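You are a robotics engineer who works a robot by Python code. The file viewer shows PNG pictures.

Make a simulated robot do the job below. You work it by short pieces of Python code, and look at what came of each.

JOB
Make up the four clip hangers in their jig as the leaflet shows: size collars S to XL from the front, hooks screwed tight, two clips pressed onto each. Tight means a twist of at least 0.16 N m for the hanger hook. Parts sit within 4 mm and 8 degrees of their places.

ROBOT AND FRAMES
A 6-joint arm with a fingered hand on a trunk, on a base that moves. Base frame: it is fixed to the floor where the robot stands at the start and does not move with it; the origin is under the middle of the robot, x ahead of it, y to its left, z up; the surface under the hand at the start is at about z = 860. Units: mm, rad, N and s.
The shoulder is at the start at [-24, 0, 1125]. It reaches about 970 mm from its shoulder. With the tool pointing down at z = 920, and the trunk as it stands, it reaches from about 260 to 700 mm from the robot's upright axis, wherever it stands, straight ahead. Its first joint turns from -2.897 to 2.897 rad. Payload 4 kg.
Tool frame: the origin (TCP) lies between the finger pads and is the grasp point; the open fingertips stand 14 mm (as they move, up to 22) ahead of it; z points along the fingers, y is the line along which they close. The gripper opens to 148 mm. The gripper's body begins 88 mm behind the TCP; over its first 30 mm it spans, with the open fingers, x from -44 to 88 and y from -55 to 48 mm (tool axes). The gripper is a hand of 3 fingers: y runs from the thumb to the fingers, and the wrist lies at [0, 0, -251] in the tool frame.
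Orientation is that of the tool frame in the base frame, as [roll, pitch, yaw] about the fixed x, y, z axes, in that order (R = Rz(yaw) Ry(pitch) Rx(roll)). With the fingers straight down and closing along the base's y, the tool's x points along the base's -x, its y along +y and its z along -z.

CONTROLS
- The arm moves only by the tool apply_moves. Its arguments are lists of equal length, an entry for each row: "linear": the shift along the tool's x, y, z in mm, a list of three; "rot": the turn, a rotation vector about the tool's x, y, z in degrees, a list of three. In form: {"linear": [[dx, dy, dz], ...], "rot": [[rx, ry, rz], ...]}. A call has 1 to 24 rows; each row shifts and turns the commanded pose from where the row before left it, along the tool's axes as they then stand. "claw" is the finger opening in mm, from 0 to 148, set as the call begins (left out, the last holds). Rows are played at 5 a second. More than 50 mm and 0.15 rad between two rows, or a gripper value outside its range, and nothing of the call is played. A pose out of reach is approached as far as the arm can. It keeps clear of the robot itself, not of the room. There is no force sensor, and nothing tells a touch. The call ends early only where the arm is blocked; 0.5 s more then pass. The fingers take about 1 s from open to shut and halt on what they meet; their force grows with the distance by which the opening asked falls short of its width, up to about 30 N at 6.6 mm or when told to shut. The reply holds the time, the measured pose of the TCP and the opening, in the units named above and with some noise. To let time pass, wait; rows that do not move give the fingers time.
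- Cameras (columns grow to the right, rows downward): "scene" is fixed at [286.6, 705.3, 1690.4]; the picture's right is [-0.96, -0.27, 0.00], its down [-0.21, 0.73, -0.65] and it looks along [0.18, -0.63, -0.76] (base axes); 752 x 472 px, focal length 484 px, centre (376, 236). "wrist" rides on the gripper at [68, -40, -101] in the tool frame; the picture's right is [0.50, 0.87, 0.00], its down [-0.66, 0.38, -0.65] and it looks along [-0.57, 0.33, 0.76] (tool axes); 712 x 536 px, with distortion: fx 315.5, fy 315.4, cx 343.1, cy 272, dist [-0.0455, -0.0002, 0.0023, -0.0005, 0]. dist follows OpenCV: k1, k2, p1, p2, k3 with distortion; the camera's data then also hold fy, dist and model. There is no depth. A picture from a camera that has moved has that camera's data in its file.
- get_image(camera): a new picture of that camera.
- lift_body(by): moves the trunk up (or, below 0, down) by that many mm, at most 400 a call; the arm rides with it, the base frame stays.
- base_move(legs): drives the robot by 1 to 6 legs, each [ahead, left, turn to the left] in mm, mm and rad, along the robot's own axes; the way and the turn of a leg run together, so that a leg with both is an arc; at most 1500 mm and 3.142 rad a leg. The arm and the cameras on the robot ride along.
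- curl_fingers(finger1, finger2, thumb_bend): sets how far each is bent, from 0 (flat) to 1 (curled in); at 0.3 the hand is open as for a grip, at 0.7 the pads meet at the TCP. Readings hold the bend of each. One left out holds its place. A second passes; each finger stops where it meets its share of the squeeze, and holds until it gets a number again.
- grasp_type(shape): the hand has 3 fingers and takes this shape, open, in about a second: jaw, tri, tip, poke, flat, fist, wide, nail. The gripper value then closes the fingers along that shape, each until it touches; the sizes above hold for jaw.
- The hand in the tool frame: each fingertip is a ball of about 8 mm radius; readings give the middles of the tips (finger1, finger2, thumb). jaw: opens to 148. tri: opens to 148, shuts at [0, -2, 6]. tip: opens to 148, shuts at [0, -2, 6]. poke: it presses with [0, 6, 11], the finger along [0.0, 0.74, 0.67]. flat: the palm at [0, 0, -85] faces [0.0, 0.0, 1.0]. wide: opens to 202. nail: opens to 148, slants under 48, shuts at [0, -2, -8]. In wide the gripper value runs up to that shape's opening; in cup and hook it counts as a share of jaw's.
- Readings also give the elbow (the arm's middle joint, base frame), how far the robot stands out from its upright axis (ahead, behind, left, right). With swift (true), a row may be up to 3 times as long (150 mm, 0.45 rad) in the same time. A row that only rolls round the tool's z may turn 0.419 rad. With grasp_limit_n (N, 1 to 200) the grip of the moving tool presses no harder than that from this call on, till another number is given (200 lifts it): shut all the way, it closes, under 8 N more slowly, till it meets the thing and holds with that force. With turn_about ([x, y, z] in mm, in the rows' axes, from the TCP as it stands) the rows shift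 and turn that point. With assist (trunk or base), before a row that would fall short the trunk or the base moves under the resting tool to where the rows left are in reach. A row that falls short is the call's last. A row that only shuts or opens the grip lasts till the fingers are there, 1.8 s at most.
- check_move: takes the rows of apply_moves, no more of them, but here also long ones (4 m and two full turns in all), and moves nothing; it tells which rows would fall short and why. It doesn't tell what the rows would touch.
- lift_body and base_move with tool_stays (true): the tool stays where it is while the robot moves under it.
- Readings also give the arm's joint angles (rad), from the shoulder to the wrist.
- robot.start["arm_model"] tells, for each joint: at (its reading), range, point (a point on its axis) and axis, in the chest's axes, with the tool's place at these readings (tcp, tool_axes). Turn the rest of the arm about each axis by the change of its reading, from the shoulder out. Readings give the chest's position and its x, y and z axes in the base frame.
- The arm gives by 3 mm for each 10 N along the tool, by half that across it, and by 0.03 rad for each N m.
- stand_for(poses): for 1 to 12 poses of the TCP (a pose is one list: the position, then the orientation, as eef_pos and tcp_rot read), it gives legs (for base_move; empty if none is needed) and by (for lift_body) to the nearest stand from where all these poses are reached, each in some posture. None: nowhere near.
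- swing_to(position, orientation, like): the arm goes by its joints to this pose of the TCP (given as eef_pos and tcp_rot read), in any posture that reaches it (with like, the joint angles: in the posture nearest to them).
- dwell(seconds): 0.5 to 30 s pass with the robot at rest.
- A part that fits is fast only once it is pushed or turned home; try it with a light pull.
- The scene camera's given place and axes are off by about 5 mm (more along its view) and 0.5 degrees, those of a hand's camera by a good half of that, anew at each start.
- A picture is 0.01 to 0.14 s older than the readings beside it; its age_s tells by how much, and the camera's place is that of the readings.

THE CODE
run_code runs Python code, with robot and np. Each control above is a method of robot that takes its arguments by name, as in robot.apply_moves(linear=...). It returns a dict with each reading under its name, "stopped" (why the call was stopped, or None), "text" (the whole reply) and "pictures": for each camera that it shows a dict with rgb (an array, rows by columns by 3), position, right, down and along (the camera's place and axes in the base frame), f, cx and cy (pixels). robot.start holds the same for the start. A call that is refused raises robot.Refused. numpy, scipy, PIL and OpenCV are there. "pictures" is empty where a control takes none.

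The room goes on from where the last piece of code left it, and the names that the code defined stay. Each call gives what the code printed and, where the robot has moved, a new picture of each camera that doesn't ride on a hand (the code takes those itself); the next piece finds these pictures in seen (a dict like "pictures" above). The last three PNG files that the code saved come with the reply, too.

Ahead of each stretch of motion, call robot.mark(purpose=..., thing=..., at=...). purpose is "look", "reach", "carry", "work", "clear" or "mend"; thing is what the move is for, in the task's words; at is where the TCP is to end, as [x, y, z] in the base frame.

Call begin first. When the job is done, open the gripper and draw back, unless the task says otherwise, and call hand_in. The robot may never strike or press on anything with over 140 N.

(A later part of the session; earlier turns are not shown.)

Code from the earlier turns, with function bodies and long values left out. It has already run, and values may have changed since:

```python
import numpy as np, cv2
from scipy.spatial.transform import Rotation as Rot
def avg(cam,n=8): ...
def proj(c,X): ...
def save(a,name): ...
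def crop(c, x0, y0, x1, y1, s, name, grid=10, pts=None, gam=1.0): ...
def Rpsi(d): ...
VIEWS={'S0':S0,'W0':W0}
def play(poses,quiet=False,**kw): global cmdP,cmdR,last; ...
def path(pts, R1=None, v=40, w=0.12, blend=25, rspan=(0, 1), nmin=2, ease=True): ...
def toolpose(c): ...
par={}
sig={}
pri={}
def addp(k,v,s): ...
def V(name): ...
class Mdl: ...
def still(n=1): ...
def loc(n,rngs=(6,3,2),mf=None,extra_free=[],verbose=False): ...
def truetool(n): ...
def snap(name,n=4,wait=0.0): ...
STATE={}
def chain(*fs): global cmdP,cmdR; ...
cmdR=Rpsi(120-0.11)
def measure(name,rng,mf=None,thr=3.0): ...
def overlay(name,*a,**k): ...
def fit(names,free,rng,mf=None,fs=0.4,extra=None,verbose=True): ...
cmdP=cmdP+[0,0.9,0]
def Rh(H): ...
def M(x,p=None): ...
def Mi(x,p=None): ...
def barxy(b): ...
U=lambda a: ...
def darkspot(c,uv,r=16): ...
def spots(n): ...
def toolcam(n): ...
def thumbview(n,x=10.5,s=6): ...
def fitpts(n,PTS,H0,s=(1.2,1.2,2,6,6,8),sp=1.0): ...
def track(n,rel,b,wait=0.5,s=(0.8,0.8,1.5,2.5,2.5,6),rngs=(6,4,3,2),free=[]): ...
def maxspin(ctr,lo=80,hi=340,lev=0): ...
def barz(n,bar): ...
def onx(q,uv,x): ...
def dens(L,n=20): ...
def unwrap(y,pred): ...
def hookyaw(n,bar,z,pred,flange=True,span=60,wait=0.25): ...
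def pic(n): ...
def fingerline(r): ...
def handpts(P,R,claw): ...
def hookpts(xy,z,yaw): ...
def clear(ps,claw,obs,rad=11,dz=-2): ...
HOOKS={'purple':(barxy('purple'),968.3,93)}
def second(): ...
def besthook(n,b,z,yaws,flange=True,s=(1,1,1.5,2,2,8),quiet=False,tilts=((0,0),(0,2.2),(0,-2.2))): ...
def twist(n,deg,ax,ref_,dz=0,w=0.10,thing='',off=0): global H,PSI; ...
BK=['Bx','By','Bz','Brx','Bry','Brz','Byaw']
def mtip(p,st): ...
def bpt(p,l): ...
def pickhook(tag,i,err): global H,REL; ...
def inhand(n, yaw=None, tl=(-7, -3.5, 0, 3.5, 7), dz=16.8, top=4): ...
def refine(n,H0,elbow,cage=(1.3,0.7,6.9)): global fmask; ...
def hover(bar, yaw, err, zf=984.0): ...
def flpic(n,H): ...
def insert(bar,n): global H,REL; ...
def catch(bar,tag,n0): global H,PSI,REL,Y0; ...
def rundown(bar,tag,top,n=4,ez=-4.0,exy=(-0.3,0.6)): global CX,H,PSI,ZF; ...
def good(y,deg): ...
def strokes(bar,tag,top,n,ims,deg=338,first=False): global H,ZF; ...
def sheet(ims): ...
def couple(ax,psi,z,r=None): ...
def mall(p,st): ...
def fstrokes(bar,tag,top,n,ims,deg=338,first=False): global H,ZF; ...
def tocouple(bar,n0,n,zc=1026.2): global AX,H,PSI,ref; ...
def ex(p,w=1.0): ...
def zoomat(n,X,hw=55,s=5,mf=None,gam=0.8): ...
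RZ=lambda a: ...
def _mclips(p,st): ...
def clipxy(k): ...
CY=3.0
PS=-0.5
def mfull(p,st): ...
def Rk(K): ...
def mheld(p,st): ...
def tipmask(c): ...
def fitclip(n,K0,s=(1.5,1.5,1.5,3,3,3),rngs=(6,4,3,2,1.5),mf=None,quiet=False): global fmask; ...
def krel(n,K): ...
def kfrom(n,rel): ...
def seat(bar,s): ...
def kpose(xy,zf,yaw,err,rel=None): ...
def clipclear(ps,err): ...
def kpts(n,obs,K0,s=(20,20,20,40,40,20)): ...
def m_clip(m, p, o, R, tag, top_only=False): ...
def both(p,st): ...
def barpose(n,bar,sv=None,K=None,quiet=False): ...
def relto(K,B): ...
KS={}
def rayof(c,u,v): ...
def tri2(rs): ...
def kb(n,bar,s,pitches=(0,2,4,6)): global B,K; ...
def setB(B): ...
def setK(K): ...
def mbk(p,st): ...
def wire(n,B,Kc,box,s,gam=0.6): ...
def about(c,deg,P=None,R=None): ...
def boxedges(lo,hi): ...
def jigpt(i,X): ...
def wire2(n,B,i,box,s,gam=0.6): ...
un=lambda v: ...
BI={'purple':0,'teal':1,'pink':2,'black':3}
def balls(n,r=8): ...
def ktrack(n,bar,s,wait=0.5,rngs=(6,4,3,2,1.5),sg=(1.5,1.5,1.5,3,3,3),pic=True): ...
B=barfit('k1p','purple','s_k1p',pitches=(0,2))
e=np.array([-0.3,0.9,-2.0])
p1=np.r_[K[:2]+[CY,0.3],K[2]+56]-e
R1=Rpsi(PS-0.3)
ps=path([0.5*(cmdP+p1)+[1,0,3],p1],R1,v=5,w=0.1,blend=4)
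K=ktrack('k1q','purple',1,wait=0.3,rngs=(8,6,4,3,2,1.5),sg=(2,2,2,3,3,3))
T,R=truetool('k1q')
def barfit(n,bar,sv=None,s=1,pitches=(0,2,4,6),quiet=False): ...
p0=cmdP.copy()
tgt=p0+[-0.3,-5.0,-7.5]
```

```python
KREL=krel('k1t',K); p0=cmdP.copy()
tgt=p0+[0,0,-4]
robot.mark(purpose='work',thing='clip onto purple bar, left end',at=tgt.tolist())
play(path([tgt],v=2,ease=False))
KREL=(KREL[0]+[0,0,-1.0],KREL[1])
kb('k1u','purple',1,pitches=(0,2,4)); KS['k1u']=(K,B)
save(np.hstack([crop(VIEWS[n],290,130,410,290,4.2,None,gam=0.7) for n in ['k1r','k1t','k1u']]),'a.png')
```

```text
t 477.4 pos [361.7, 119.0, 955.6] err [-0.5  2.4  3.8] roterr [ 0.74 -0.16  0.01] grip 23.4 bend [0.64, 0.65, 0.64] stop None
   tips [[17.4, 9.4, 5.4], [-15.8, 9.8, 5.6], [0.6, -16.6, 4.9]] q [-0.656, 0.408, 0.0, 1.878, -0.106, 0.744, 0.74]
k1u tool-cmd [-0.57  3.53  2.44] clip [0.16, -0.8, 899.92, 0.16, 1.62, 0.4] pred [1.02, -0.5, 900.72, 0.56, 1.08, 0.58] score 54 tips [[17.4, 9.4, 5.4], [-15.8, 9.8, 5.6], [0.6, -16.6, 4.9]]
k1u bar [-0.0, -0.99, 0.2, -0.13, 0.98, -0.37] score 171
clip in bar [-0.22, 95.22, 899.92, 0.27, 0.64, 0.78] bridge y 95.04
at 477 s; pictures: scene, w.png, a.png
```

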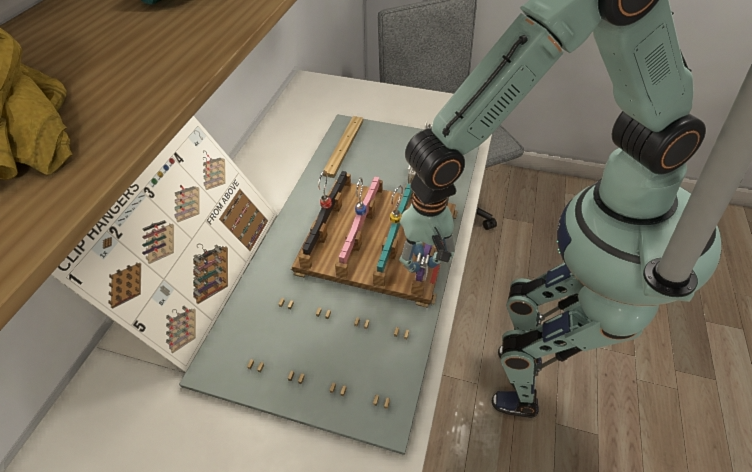

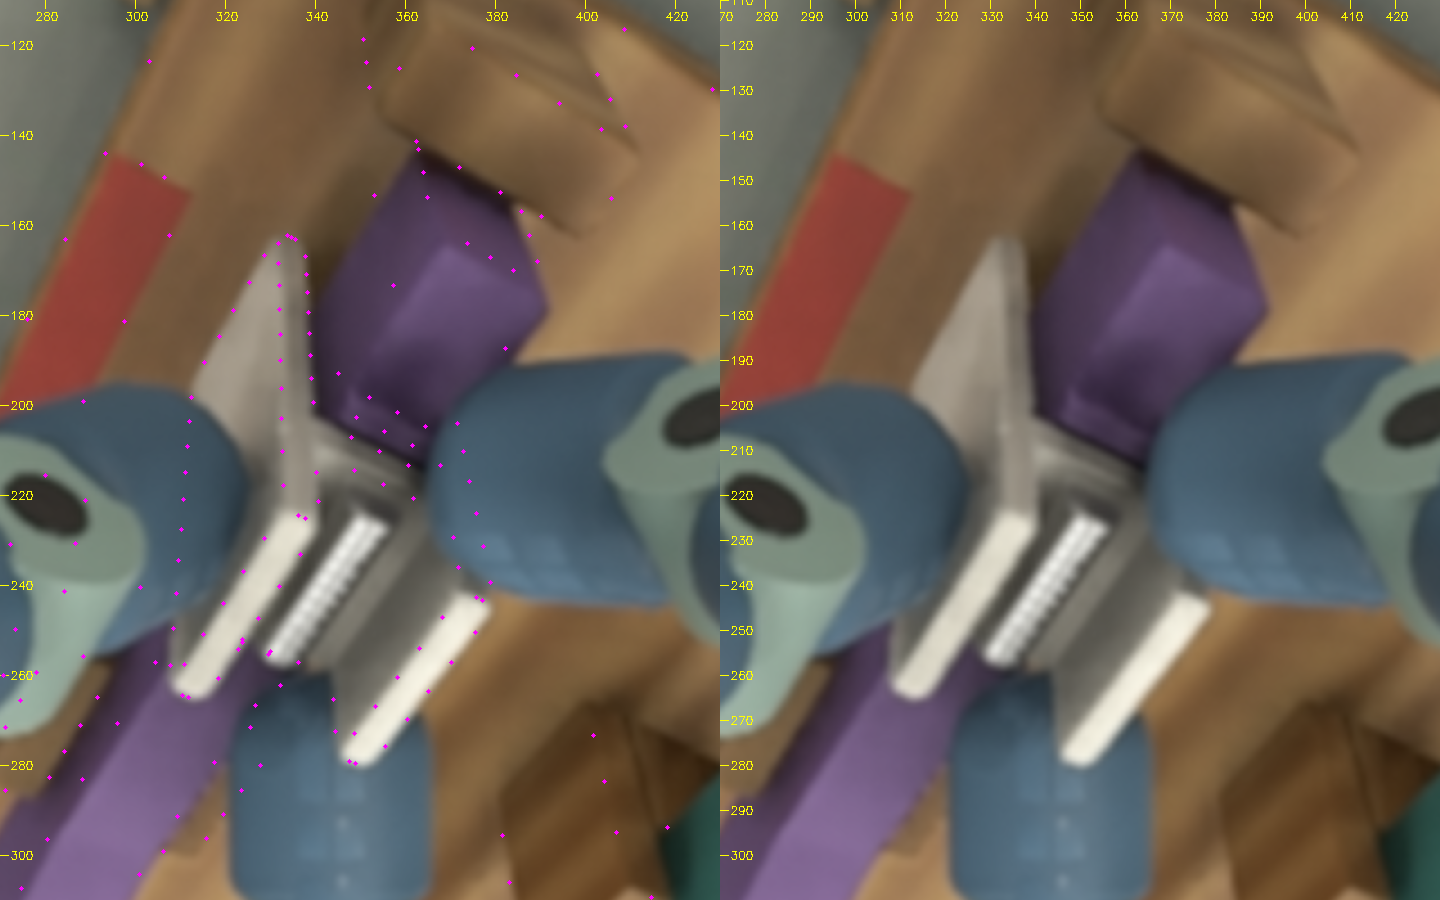

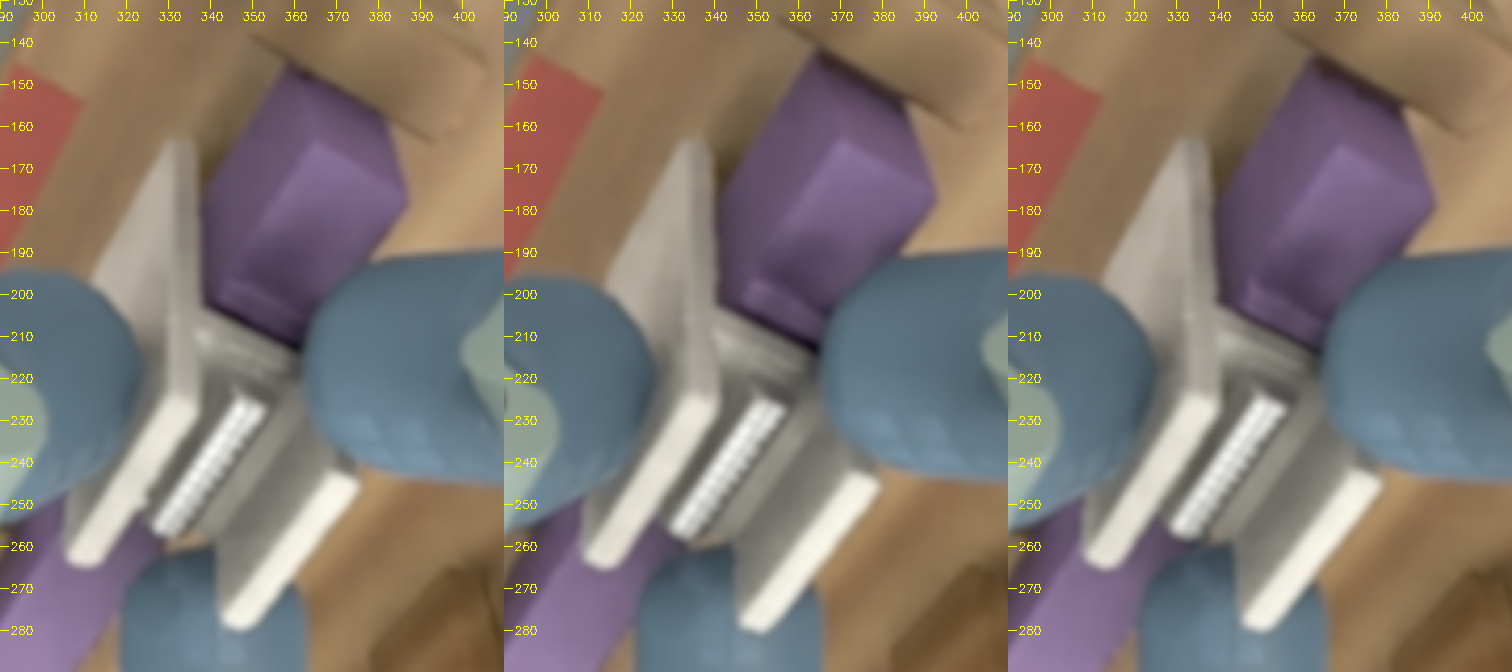

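```python
KREL=krel('k1u',K); p0=cmdP.copy()
tgt=p0+[0,3.8,8.0]
robot.mark(purpose='work',thing='clip on purple bar, left end: light pull',at=tgt.tolist())
play(path([p0+[0,3.3,4.5],tgt],v=3,blend=1,ease=False))
kb('k1v','purple',1,pitches=(0,-1.2,-2)); KS['k1v']=(K,B)
save(np.hstack([crop(VIEWS[n],290,130,410,290,4.2,None,gam=0.7) for n in ['k1s','k1u','k1v']]),'a.png')
```

```text
t 478.7 pos [361.0, 120.2, 959.5] err [-1.2 -0.2 -0.3] roterr [0.34 0.03 0.18] grip 22.0 bend [0.64, 0.64, 0.64] stop None
   tips [[15.7, 10.1, 6.0], [-17.3, 10.5, 4.8], [0.6, -16.6, 4.9]] q [-0.66, 0.405, 0.0, 1.871, -0.108, 0.761, 0.744]
k1v tool-cmd [-0.31  0.46 -2.23] clip [-0.58, -0.34, 902.38, 1.09, 3.37, 0.84] pred [0.23, -0.32, 903.25, -0.1, 1.82, 0.46] score 55 tips [[15.7, 10.1, 6.0], [-17.3, 10.5, 4.8], [0.6, -16.6, 4.9]]
k1v bar [0.05, -0.92, 1.12, 0.77, 2.61, -0.19] score 174
clip in bar [-0.4, 95.4, 899.96, 0.28, 0.77, 1.02] bridge y 95.21
at 479 s; pictures: scene, w.png, a.png
```

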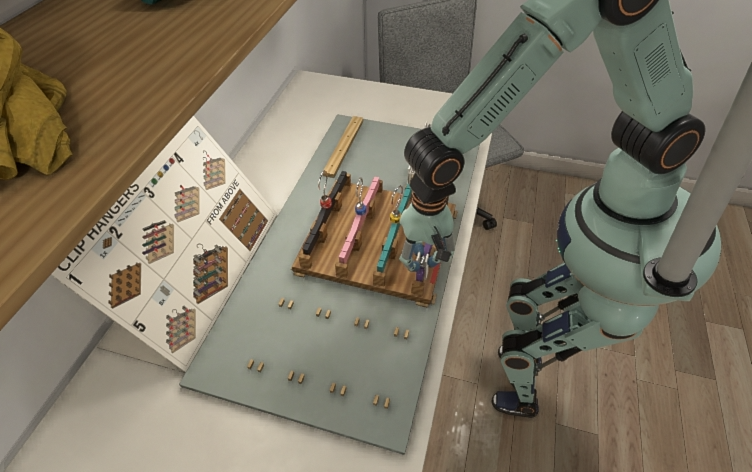

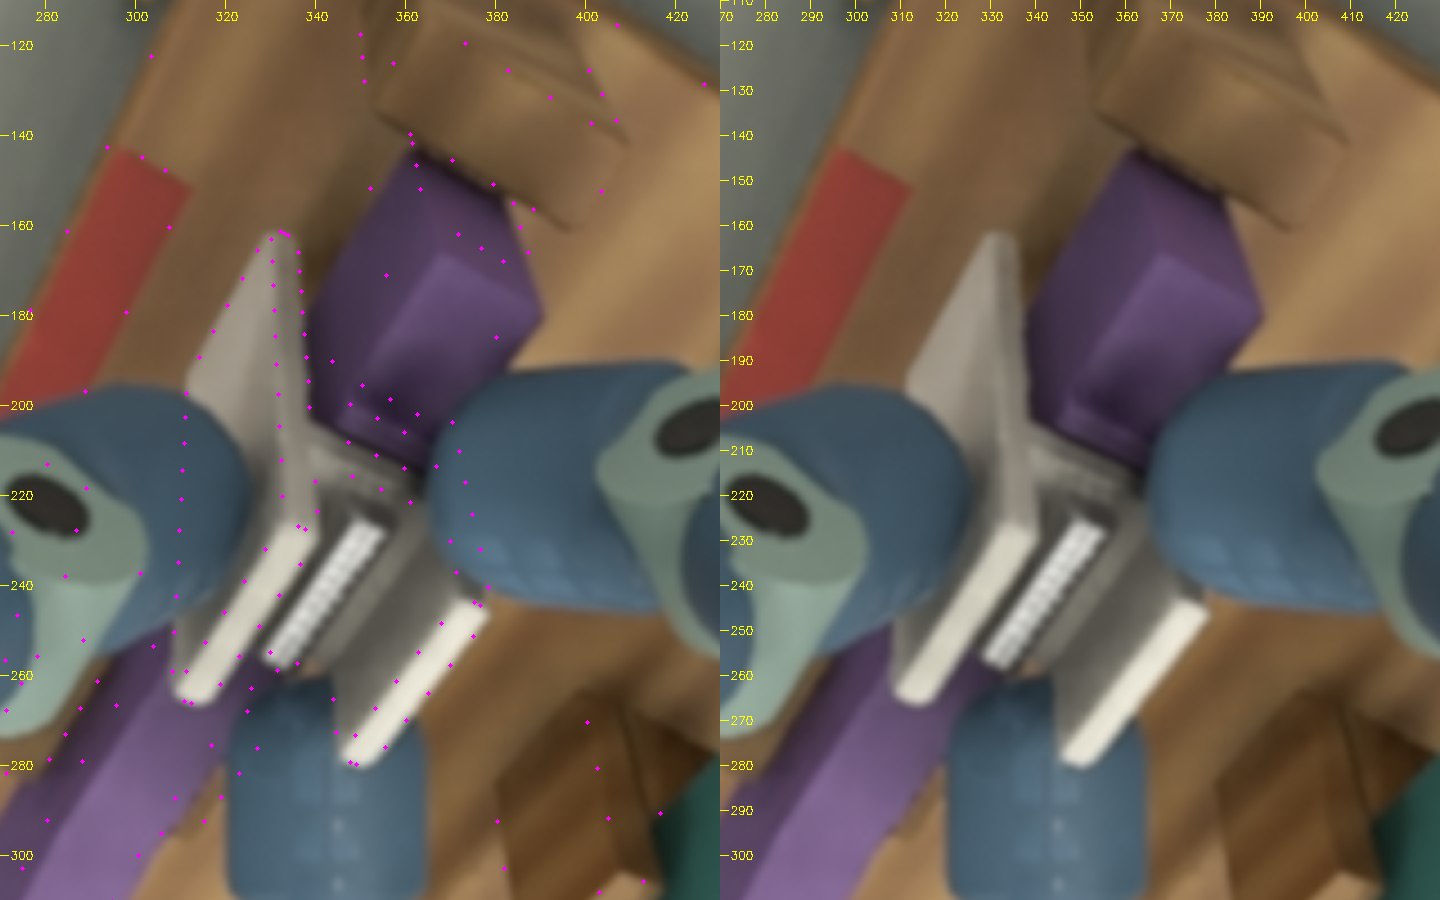

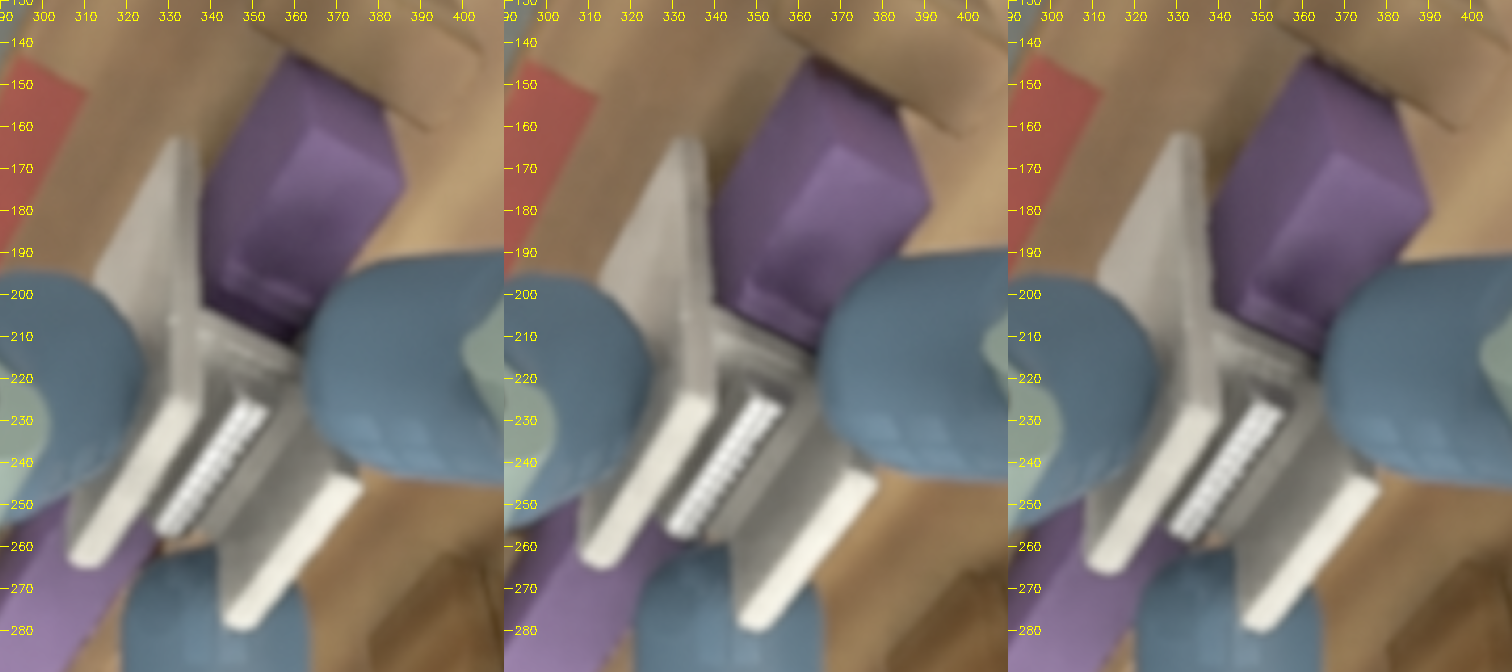

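```python
STATE['A0']='on'; DONE={('purple',1):KS['k1v']}
HK=[hookpts(*HOOKS[k]) for k in HOOKS]
E=np.array([0.2,0.8,-2.2])
robot.mark(purpose='clear',thing='clip on purple bar, left end',at=(cmdP+[-0.8,0.3,-2.2]).tolist())
play(path([cmdP+[-0.8,0.3,-2.2]],v=3,nmin=1,ease=False),quiet=True)
h=np.r_[clipxy('A1')+[CY,0],960]-E
ps=path([cmdP+[0,0,45],[360,75,1082],[359,-25,1082],h+[0,25,45],h],Rpsi(PS),v=45,blend=[25,40,50,25])
cl=clear(ps,42,HK); print(len(ps),cl.min(0))
if cl.min()>12:
    play(still(1)+ps[:3],claw=42,quiet=True) if False else None
    robot.mark(purpose='reach',thing='clip 2',at=h.tolist())
    play(still(1)+ps,claw=42)
    c=snap('k2a',6,0.3); 
    for a in 'xy': pri['kA1'+a]=par['kA1'+a]; sig['kA1'+a]=0.6
    loc('k2a',(6,4,3,2),mf=mfull,extra_free=['kA1x','kA1y']); T,R=truetool('k2a')
    print('tool-cmd',(T-cmdP).round(2),'hand-clip',(T[:2]-clipxy('A1')).round(2),[k for k in par if k.startswith('kA1')],np.degrees(Rot.from_matrix(R@cmdR.T).as_rotvec()).round(2))
    save(overlay('k2a',(200,60,520,420),3,None,mf=mfull),'a.png')
```

```text
13 [ 25.2  51.3 121.8 201.1]
t 483.3 pos [360.3, -235.1, 959.7] err [ 2.2 -1.1 -2.5] roterr [-0.   -0.21  0.51] grip 43.1 bend [0.59, 0.58, 0.58] stop None
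   tips [[25.1, 13.7, 6.1], [-25.5, 15.3, 6.2], [0.3, -29.0, 5.7]] q [0.173, 0.192, 0.0, 2.189, 0.04, 0.628, -0.204]
tool-cmd [ 1.56 -0.17 -2.17] hand-clip [ 4.42 -0.93] ['kA1x', 'kA1y', 'kA1th'] [ 0.06 -0.12  0.54]
at 483 s; pictures: scene, a.png
```

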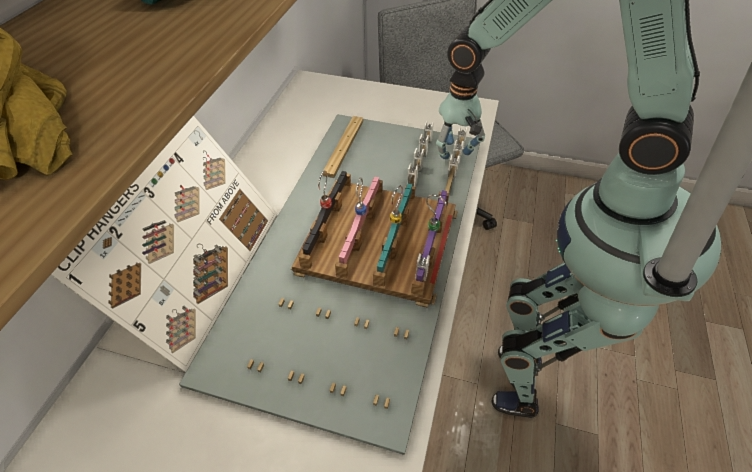

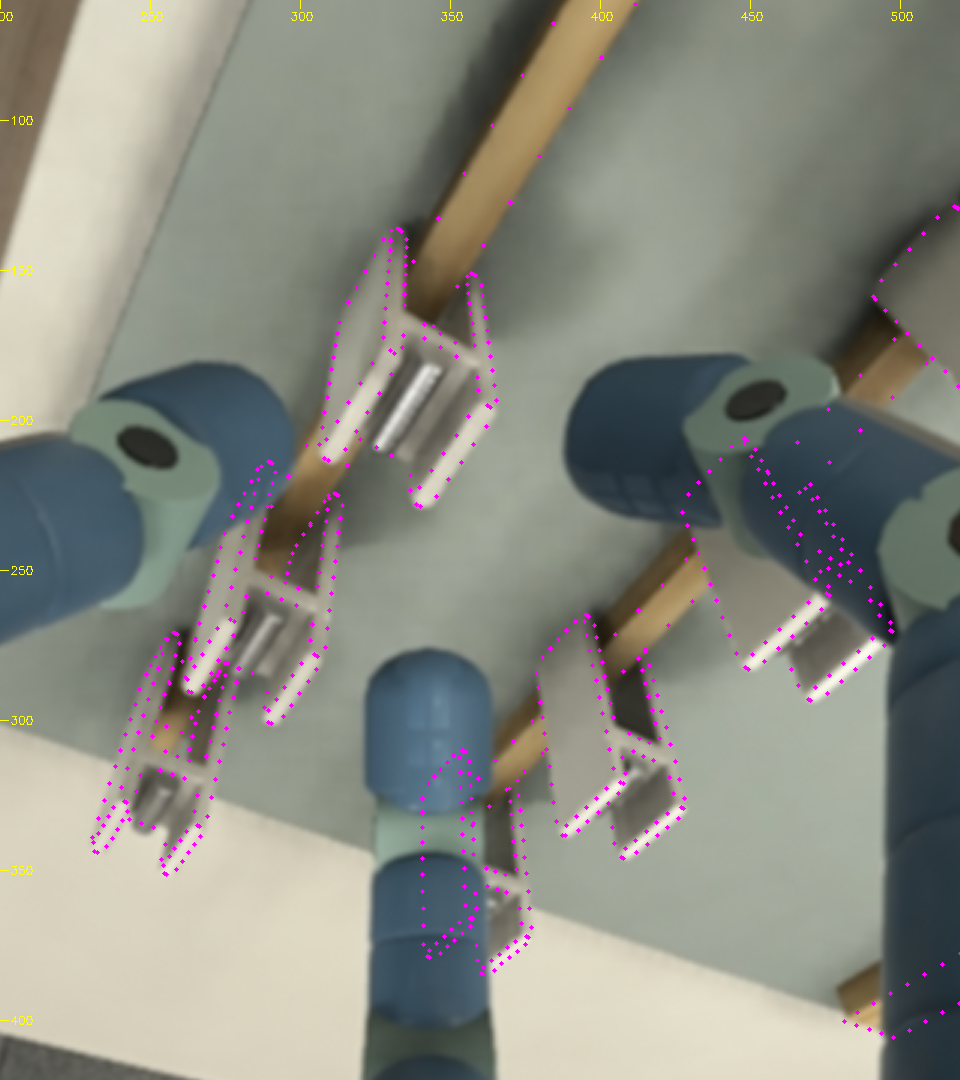

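```python
def grab(k,n):
    # from the hover view n+'a': down, shut, measure the clip in the hand
    global K,KREL
    T,R=truetool(n+'a'); e=T-cmdP; dR=np.degrees(Rot.from_matrix(R@cmdR.T).as_rotvec())
    yaw=par['k%sth'%k]+par['matth']
    p=np.r_[clipxy(k)+CY*U(yaw),par['kz']+56]-e; R1=Rpsi(yaw-dR[2])
    robot.mark(purpose='reach',thing='clip',at=p.tolist())
    play(path([np.r_[p[:2],cmdP[2]-12],p],R1,v=14,blend=8),quiet=True)
    play(still(1),claw=0,grasp_limit_n=7)
    STATE[k]='hand'; c=snap(n+'b',6,0.2)
    K0=np.r_[clipxy(k),par['kz'],0,0,yaw]
    hull=cv2.convexHull(np.int32(proj(c,np.array([[x,y,z] for x in (-13,13) for y in (-14,14) for z in (-2,58)])+K0[:3]))); c['mask']=[hull[:,0]]
    loc(n+'b',(5,3,2),mf=mfull); T,R=truetool(n+'b')
    K,sc=fitclip(n+'b',K0,s=(1.5,1.5,1.5,3,3,3),rngs=(8,6,4,3,2,1.5),quiet=True); KREL=krel(n+'b',K)
    print('tool-cmd',(T-cmdP).round(2),'clip-rail',(K-K0).round(2).tolist(),'score',round(sc),'hand-clip',(T-K[:3]).round(2))
    save(np.hstack([overlay(n+'b',(270,110,430,310),4.5,None,mf=mheld,gam=0.9),crop(c,270,110,430,310,4.5,None,gam=0.9)]),'w.png')
grab('A1','k2')
```

```text
t 485.8 pos [358.6, -233.5, 926.1] err [ 1.9 -0.3 -1.9] roterr [ 0.34 -0.1   0.65] grip 25.1 bend [0.65, 0.64, 0.63] stop None
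   tips [[16.1, 9.2, 6.3], [-17.2, 10.2, 5.1], [-0.6, -18.2, 4.8]] q [0.171, 0.267, 0.0, 2.213, 0.054, 0.532, -0.201]
tool-cmd [ 1.54  0.17 -2.1 ] clip-rail [-0.17, 0.2, 0.93, 0.39, 0.17, -1.22] score 59 hand-clip [ 3.15  0.09 55.14]
at 486 s; pictures: scene, w.png
```

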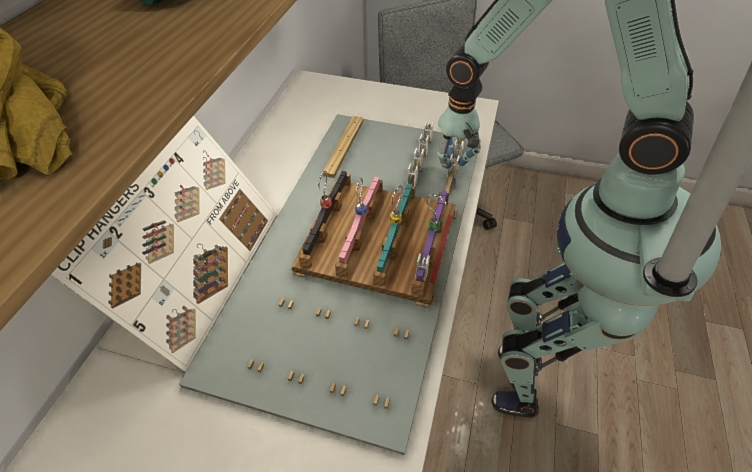

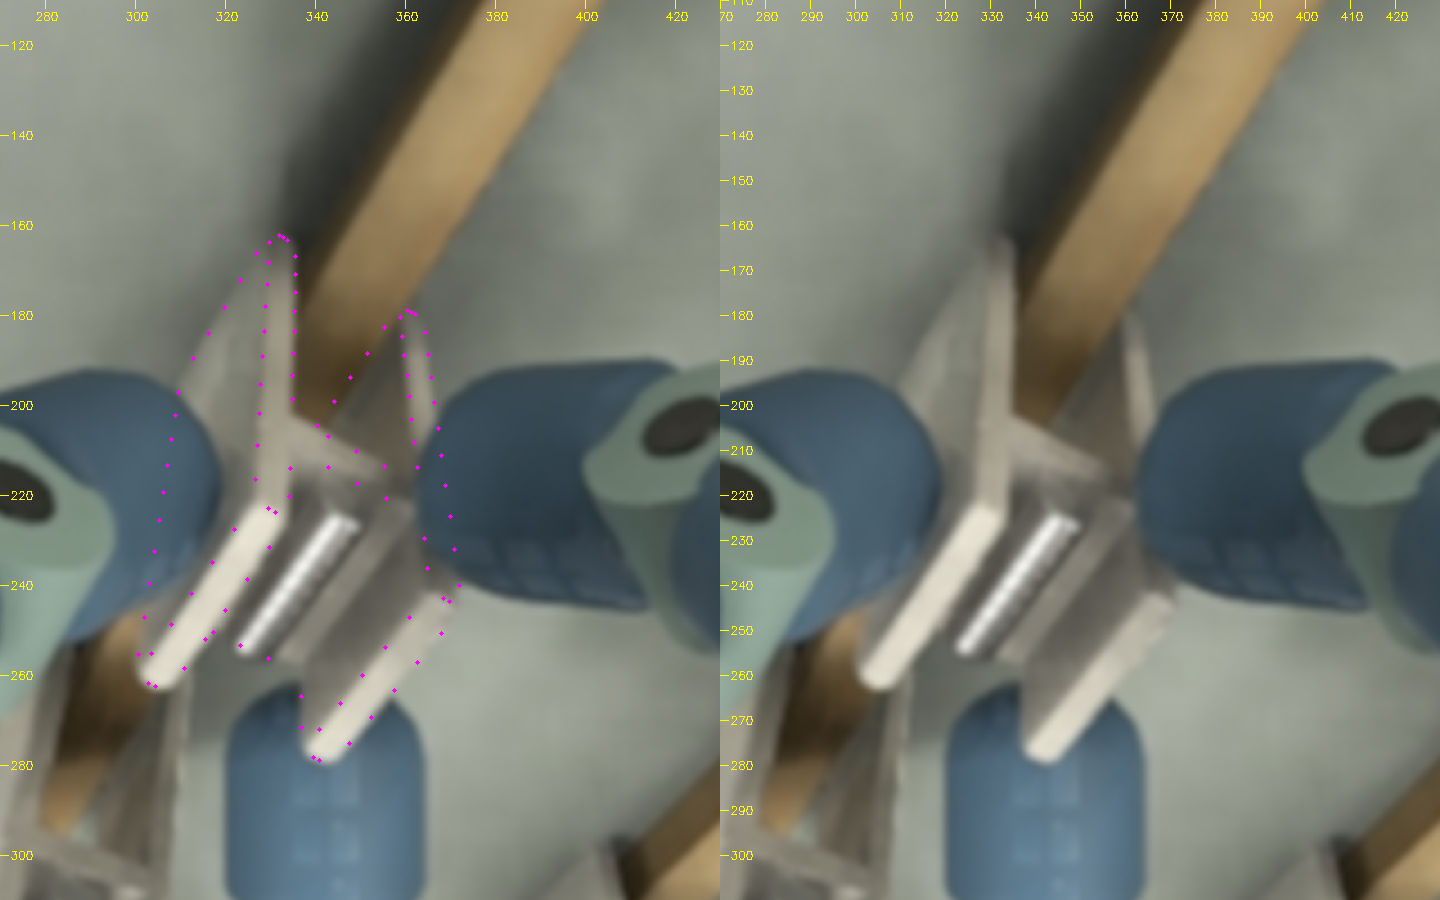

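```python
_mf0=mfull
def mfull(p,st):
    a=_mf0(p,st); m=Mdl(); on=st.get('placed',())
    if not on: return a
    for bar,s in on:
        th=p[bar+'Jth']; xy=M(np.array([p[bar+'Jx'],p[bar+'Jy']])+s*95*U(90+th)); m_clip(m,p,np.r_[xy,899.95],RZ(th+p['matth']),'placed')
    h=m.done(); a.P=np.vstack([a.P,h.P]); a.T=np.vstack([a.T,h.T]); a.tag=np.r_[a.tag,h.tag]; a.occ=a.occ+h.occ; return a
STATE['placed']=(('purple',1),)
def setbar(bar,dx,dy,dth=0):
    q=Mi(jigpt(BI[bar],[[dx,dy,0]])[0]); par[bar+'Jx'],par[bar+'Jy'],par[bar+'Jth']=q[0],q[1],par['jth']+dth
setbar('purple',0,-0.7)
def hoverfit(n,bar,s):
    # locate the view, the level bar and the held clip
    global K,KREL
    c=snap(n,6,0.4); T0,R0_=toolpose(c); K0=np.r_[T0+R0_@KREL[0],Rot.from_matrix(R0_@KREL[1]).as_euler('xyz',degrees=True)]
    hull=cv2.convexHull(np.int32(proj(V(n),np.array([[x,y,z] for x in (-13,13) for y in (-14,14) for z in (-2,58)])@Rk(K0).T+K0[:3]))); c['mask']=[hull[:,0]]
    for a in ('x','y','th'): pri[bar+'J'+a]=par[bar+'J'+a]; sig[bar+'J'+a]=0.6 if a!='th' else 0.2
    loc(n,(6,4,3,2),mf=mfull,extra_free=[bar+'Jx',bar+'Jy',bar+'Jth']); T,R=truetool(n); K0=kfrom(n,KREL)
    K,sc=fitclip(n,K0,s=(1,1,1,2,2,2),quiet=True); xy,yaw=seat(bar,s); KREL=krel(n,K)
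    f=lambda K:np.r_[K[:2]-xy,K[2],K[3:5],K[5]-yaw].round(2).tolist()
    print(n,'tool-cmd',(T-cmdP).round(2),'bar-slot',(barxy(bar)-jigpt(BI[bar],[[0,0,0]])[0,:2]).round(2),round(par[bar+'Jth']-par['jth'],2),'clip',f(K),'pred',f(K0),'score',round(sc))
    def both(p,st):
        a=mfull(p,st); h=mheld(p,st); a.P=np.vstack([a.P,h.P]); a.T=np.vstack([a.T,h.T]); a.tag=np.r_[a.tag,h.tag]; a.occ=a.occ+h.occ; return a
    save(np.hstack([overlay(n,(250,70,450,310),3.6,None,mf=both,gam=0.9),crop(c,250,70,450,310,3.6,None,gam=0.9)]),'w.png')
def aimclip(n,bar,s,zf,dy=0,dx=0,e=None):
    T,R=truetool(n); e=T-VIEWS[n]['cmdP'] if e is None else e; dR=R@VIEWS[n]['cmdR'].T; xy,yaw=seat(bar,s)
    p,R1=kpose(xy+[dx,dy],zf,yaw,e); return p,dR.T@R1
p,R1=aimclip('k2b','purple',-1,947,e=np.array([0.8,0.0,-2.2]))
ps=path([cmdP+[0,0,50],p+[0,-70,14],p+[0,-5,14],p],R1,v=35,blend=[25,30,10])
print(len(ps),clipclear(ps,E)); print(np.array([q[0] for q in ps]).round(0).tolist())
robot.mark(purpose='carry',thing='clip to purple bar, right end',at=p.tolist())
play(ps); hoverfit('k2c','purple',-1)
```

```text
9 (np.float64(78.8), np.float64(37.8))
[[357.0, -233.0, 937.0], [357.0, -233.0, 961.0], [357.0, -214.0, 986.0], [358.0, -184.0, 999.0], [359.0, -153.0, 1011.0], [360.0, -121.0, 1018.0], [360.0, -89.0, 1018.0], [360.0, -71.0, 1011.0], [360.0, -68.0, 1004.0]]
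t 488.1 pos [361.2, -69.7, 1002.9] err [ 1.5 -1.3 -1.4] roterr [-0.12 -0.17  0.4 ] grip 23.8 bend [0.65, 0.64, 0.64] stop None
   tips [[16.2, 8.0, 6.6], [-17.2, 10.2, 5.1], [-0.6, -18.2, 4.8]] q [-0.278, 0.129, 0.0, 2.126, -0.066, 0.757, 0.312]
k2c tool-cmd [ 0.64 -0.07 -2.53] bar-slot [-0.02 -0.69] -0.09 clip [0.89, -0.28, 947.12, -0.69, -0.41, -0.49] pred [0.02, -0.61, 946.68, -0.57, -0.04, -0.2] score 66
at 488 s; pictures: scene, w.png
```

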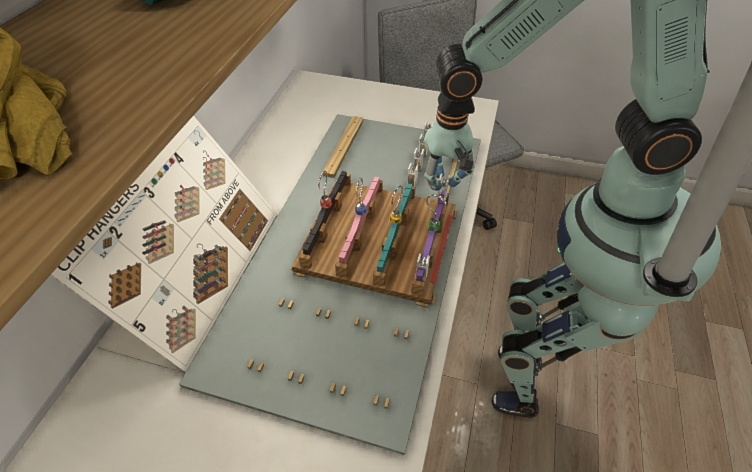

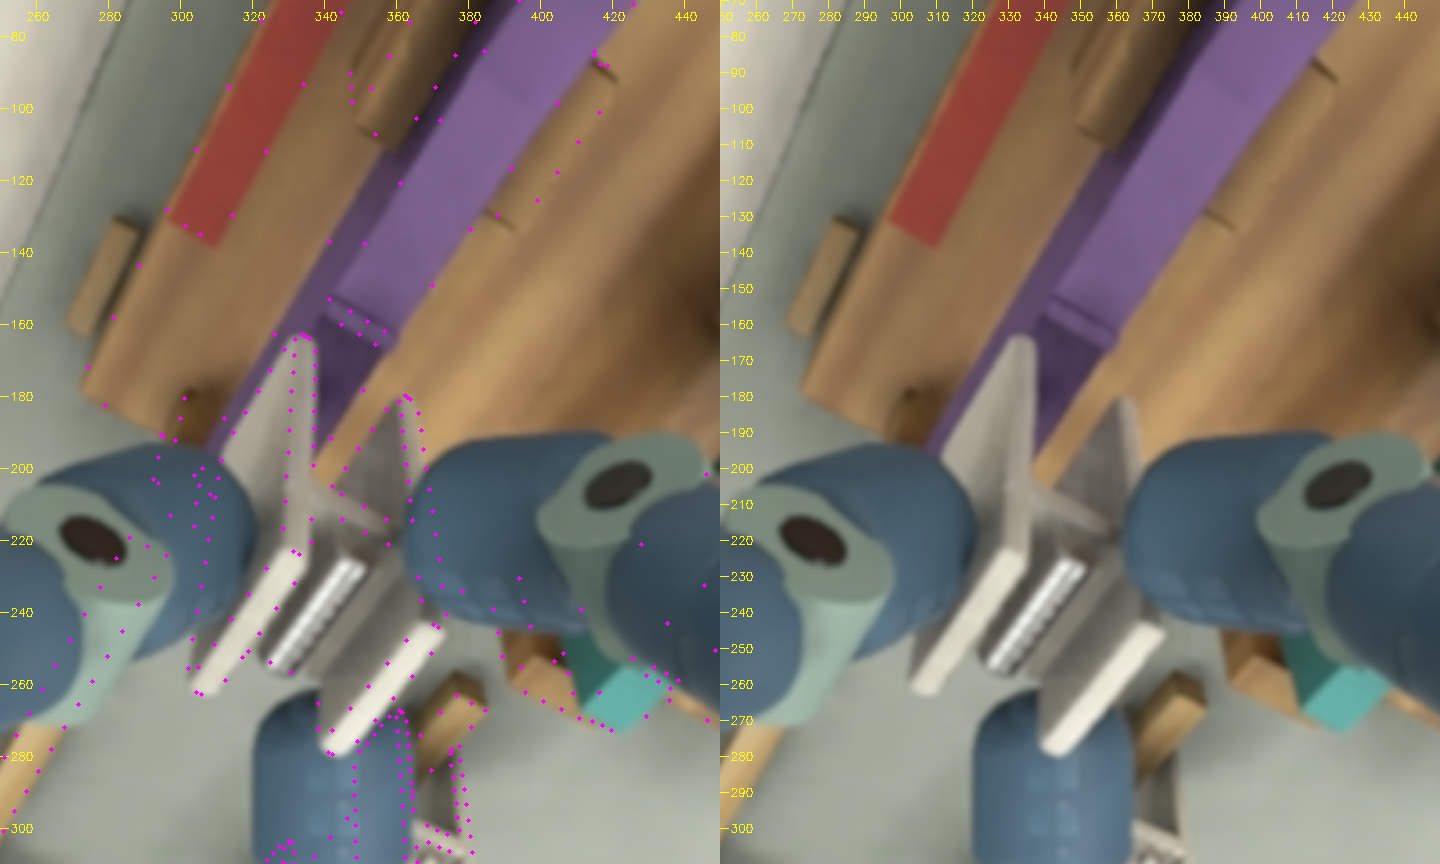

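```python
def enter(n0,n,bar,s,zf=933.5):
    p,R1=aimclip(n0,bar,s,zf)
    robot.mark(purpose='carry',thing='clip onto %s bar, %s end'%(bar,'left' if s>0 else 'right'),at=p.tolist())
    play(path([np.r_[p[:2],cmdP[2]-4],p],R1,v=5,blend=2,rspan=(0,0.4),ease=False),quiet=True)
    hoverfit(n,bar,s); B=barfit(n,bar,s=s,pitches=(0,4,8))
enter('k2c','k2d','purple',-1)
```

```text
k2d tool-cmd [ 0.58 -0.09 -2.55] bar-slot [ 0.08 -0.72] -0.06 clip [-0.1, 0.1, 933.61, 0.03, -0.1, -0.06] pred [-0.02, 0.2, 933.47, 0.2, -0.18, -0.02] score 66
k2d bar [-0.27, 0.76, 1.11, 0.84, -0.23, 0.33] score 42
at 489 s; pictures: scene, w.png
```

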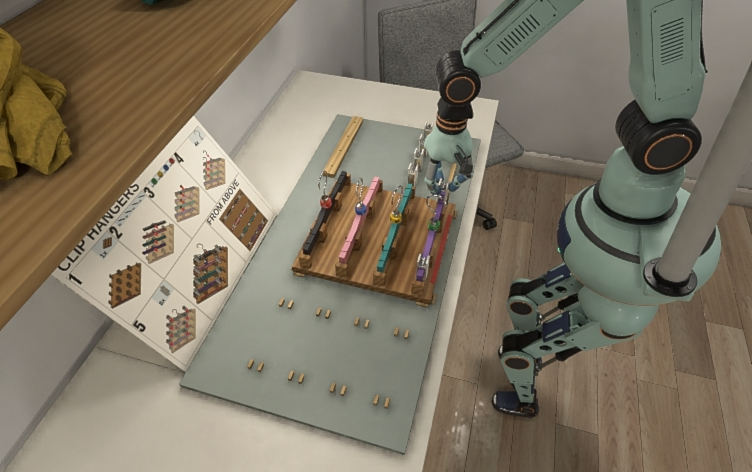

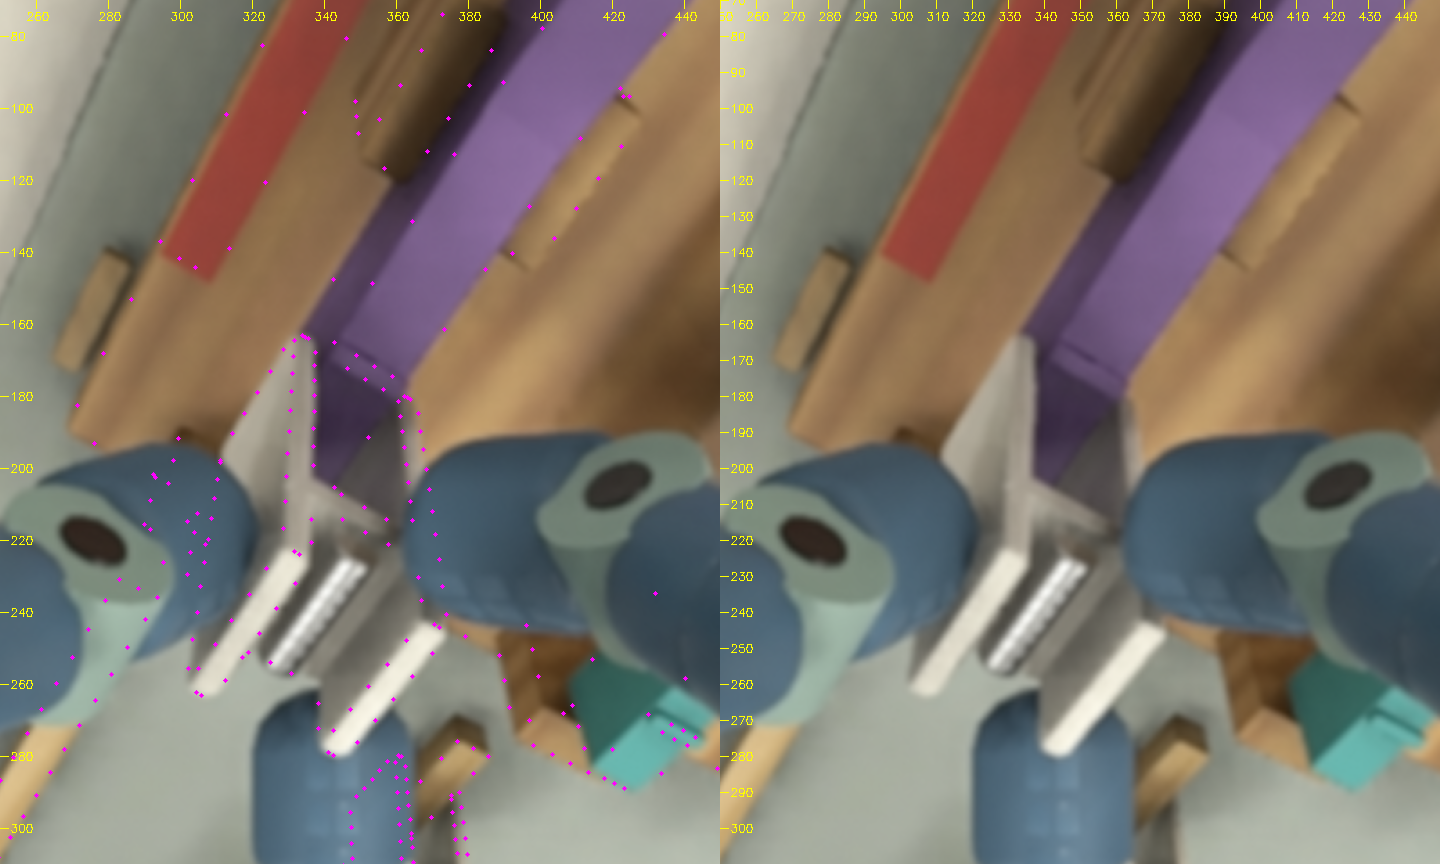

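```python
def kb(n,bar,s,pitches=(0,2,4)):
    global K,B
    K=ktrack(n,bar,s,wait=0.3,sg=(2,2,2,3,3,3))
    VIEWS['s_'+n]=avg('scene',6); VIEWS['s_'+n]['st']=dict(STATE)
    B=barfit(n,bar,'s_'+n,s=s,pitches=pitches); r=relto(K,B); print('clip in bar',r.round(2).tolist(),'bridge y',round(r[1]-38.3*np.sin(np.radians(r[3])),2)); KS[n]=(K,B)
def press(n0,n,bar,s):
    global KREL,PC,LAT
    p,R1=aimclip(n0,bar,s,900.9); slide=(barxy(bar)-jigpt(BI[bar],[[0,0,0]])[0,:2])[1]
    LAT=3.2+max(0,1.1+s*slide); d=np.r_[-s*U(90+seat(bar,s)[1]),0]; PC=p.copy()
    tgt=p+d*LAT+[0,0,-6.8]
    ps=chain(lambda:path([p],R1,v=12,rspan=(0,0.4)),lambda:path([p+d*(LAT-0.7)+[0,0,-0.3],p+d*LAT+[0,0,-2.5],tgt],v=2.2,blend=0.7,ease=False))
    robot.mark(purpose='work',thing='clip onto %s bar, %s end'%(bar,'left' if s>0 else 'right'),at=tgt.tolist())
    play(ps); KREL=(KREL[0]+cmdR.T@(-d*1.2),KREL[1]); kb(n,bar,s); KREL=krel(n,K)
press('k2d','k2e','purple',-1)
```

```text
t 491.4 pos [359.6, -65.8, 952.6] err [ 0.2 -2.   1.4] roterr [-0.05 -0.6   0.41] grip 25.8 bend [0.66, 0.63, 0.63] stop None
   tips [[14.4, 8.1, 4.9], [-18.0, 11.0, 4.2], [0.0, -18.3, 4.6]] q [-0.274, 0.227, 0.0, 2.168, -0.058, 0.616, 0.298]
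k2e tool-cmd [ 0.31 -1.88  1.6 ] clip [-0.35, 1.6, 899.82, 0.96, 0.91, -0.0] pred [0.02, 1.95, 898.24, -0.08, -0.26, 0.0] score 50 tips [[14.4, 8.1, 4.9], [-18.0, 11.0, 4.2], [0.0, -18.3, 4.6]]
k2e bar [0.27, 0.7, 0.27, 0.32, 0.11, -0.09] score 207
clip in bar [-0.45, -94.18, 900.08, 0.64, 0.79, 0.09] bridge y -94.61
at 491 s; pictures: scene, w.png
```

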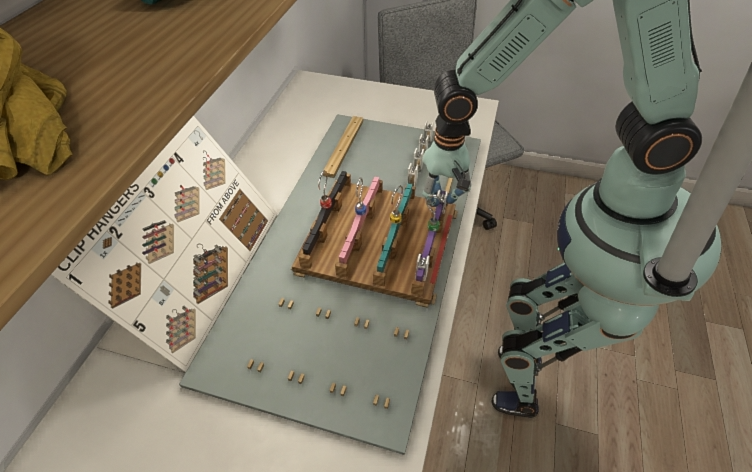

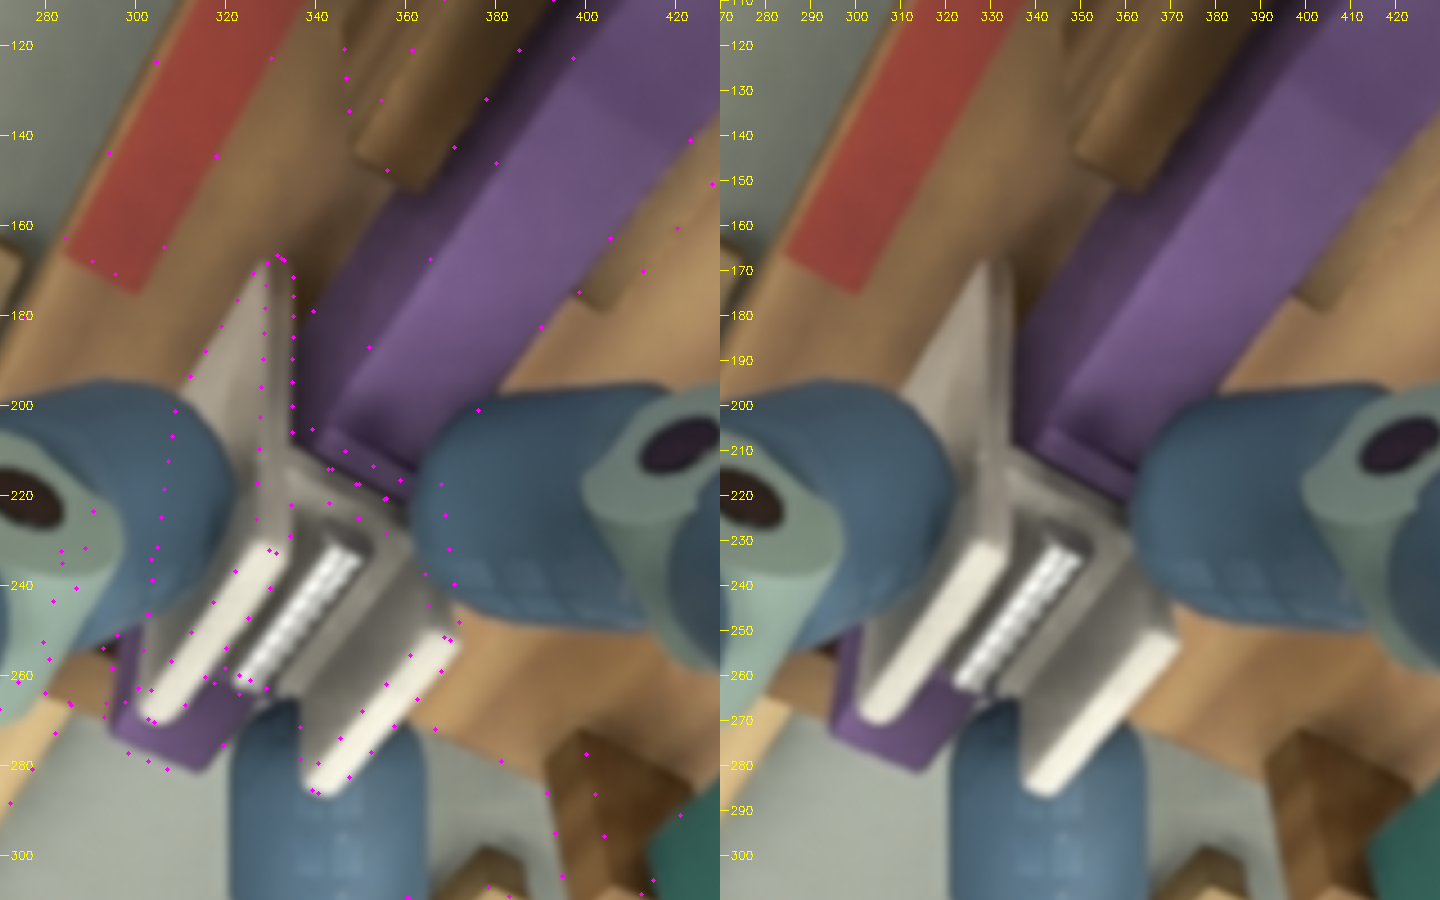

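```python
def pull(n,bar,s):
    global KREL
    d=np.r_[-s*U(90+seat(bar,s)[1]),0]; p0=cmdP.copy(); tgt=p0-d*3.6+[0,0,9.0]
    robot.mark(purpose='work',thing='clip on %s bar, %s end: light pull'%(bar,'left' if s>0 else 'right'),at=tgt.tolist())
    play(path([p0-d*3.3+[0,0,4.5],tgt],v=3.5,blend=1,ease=False),quiet=True)
    KREL=(KREL[0]+cmdR.T@(d*0.8+[0,0,-0.8]),KREL[1]); kb(n,bar,s,pitches=(0,-1.2))
pull('k2f','purple',-1)
save(np.hstack([crop(VIEWS[n],280,150,400,300,5,None,gam=0.7) for n in ['k2e','k2f']]),'a.png')
```

```text
k2f tool-cmd [ 0.27  0.43 -2.58] clip [-1.28, 0.68, 903.02, -0.37, 1.98, -0.06] pred [-0.57, 1.2, 903.85, 1.06, 1.06, -0.13] score 54 tips [[14.5, 9.2, 5.2], [-18.0, 11.0, 4.2], [0.0, -18.3, 4.6]]
k2f bar [-0.47, -0.76, 1.09, -1.4, 1.42, -0.05] score 200
clip in bar [-0.47, -93.26, 899.64, 1.03, 0.57, 0.0] bridge y -93.95
at 492 s; pictures: scene, w.png, a.png
```

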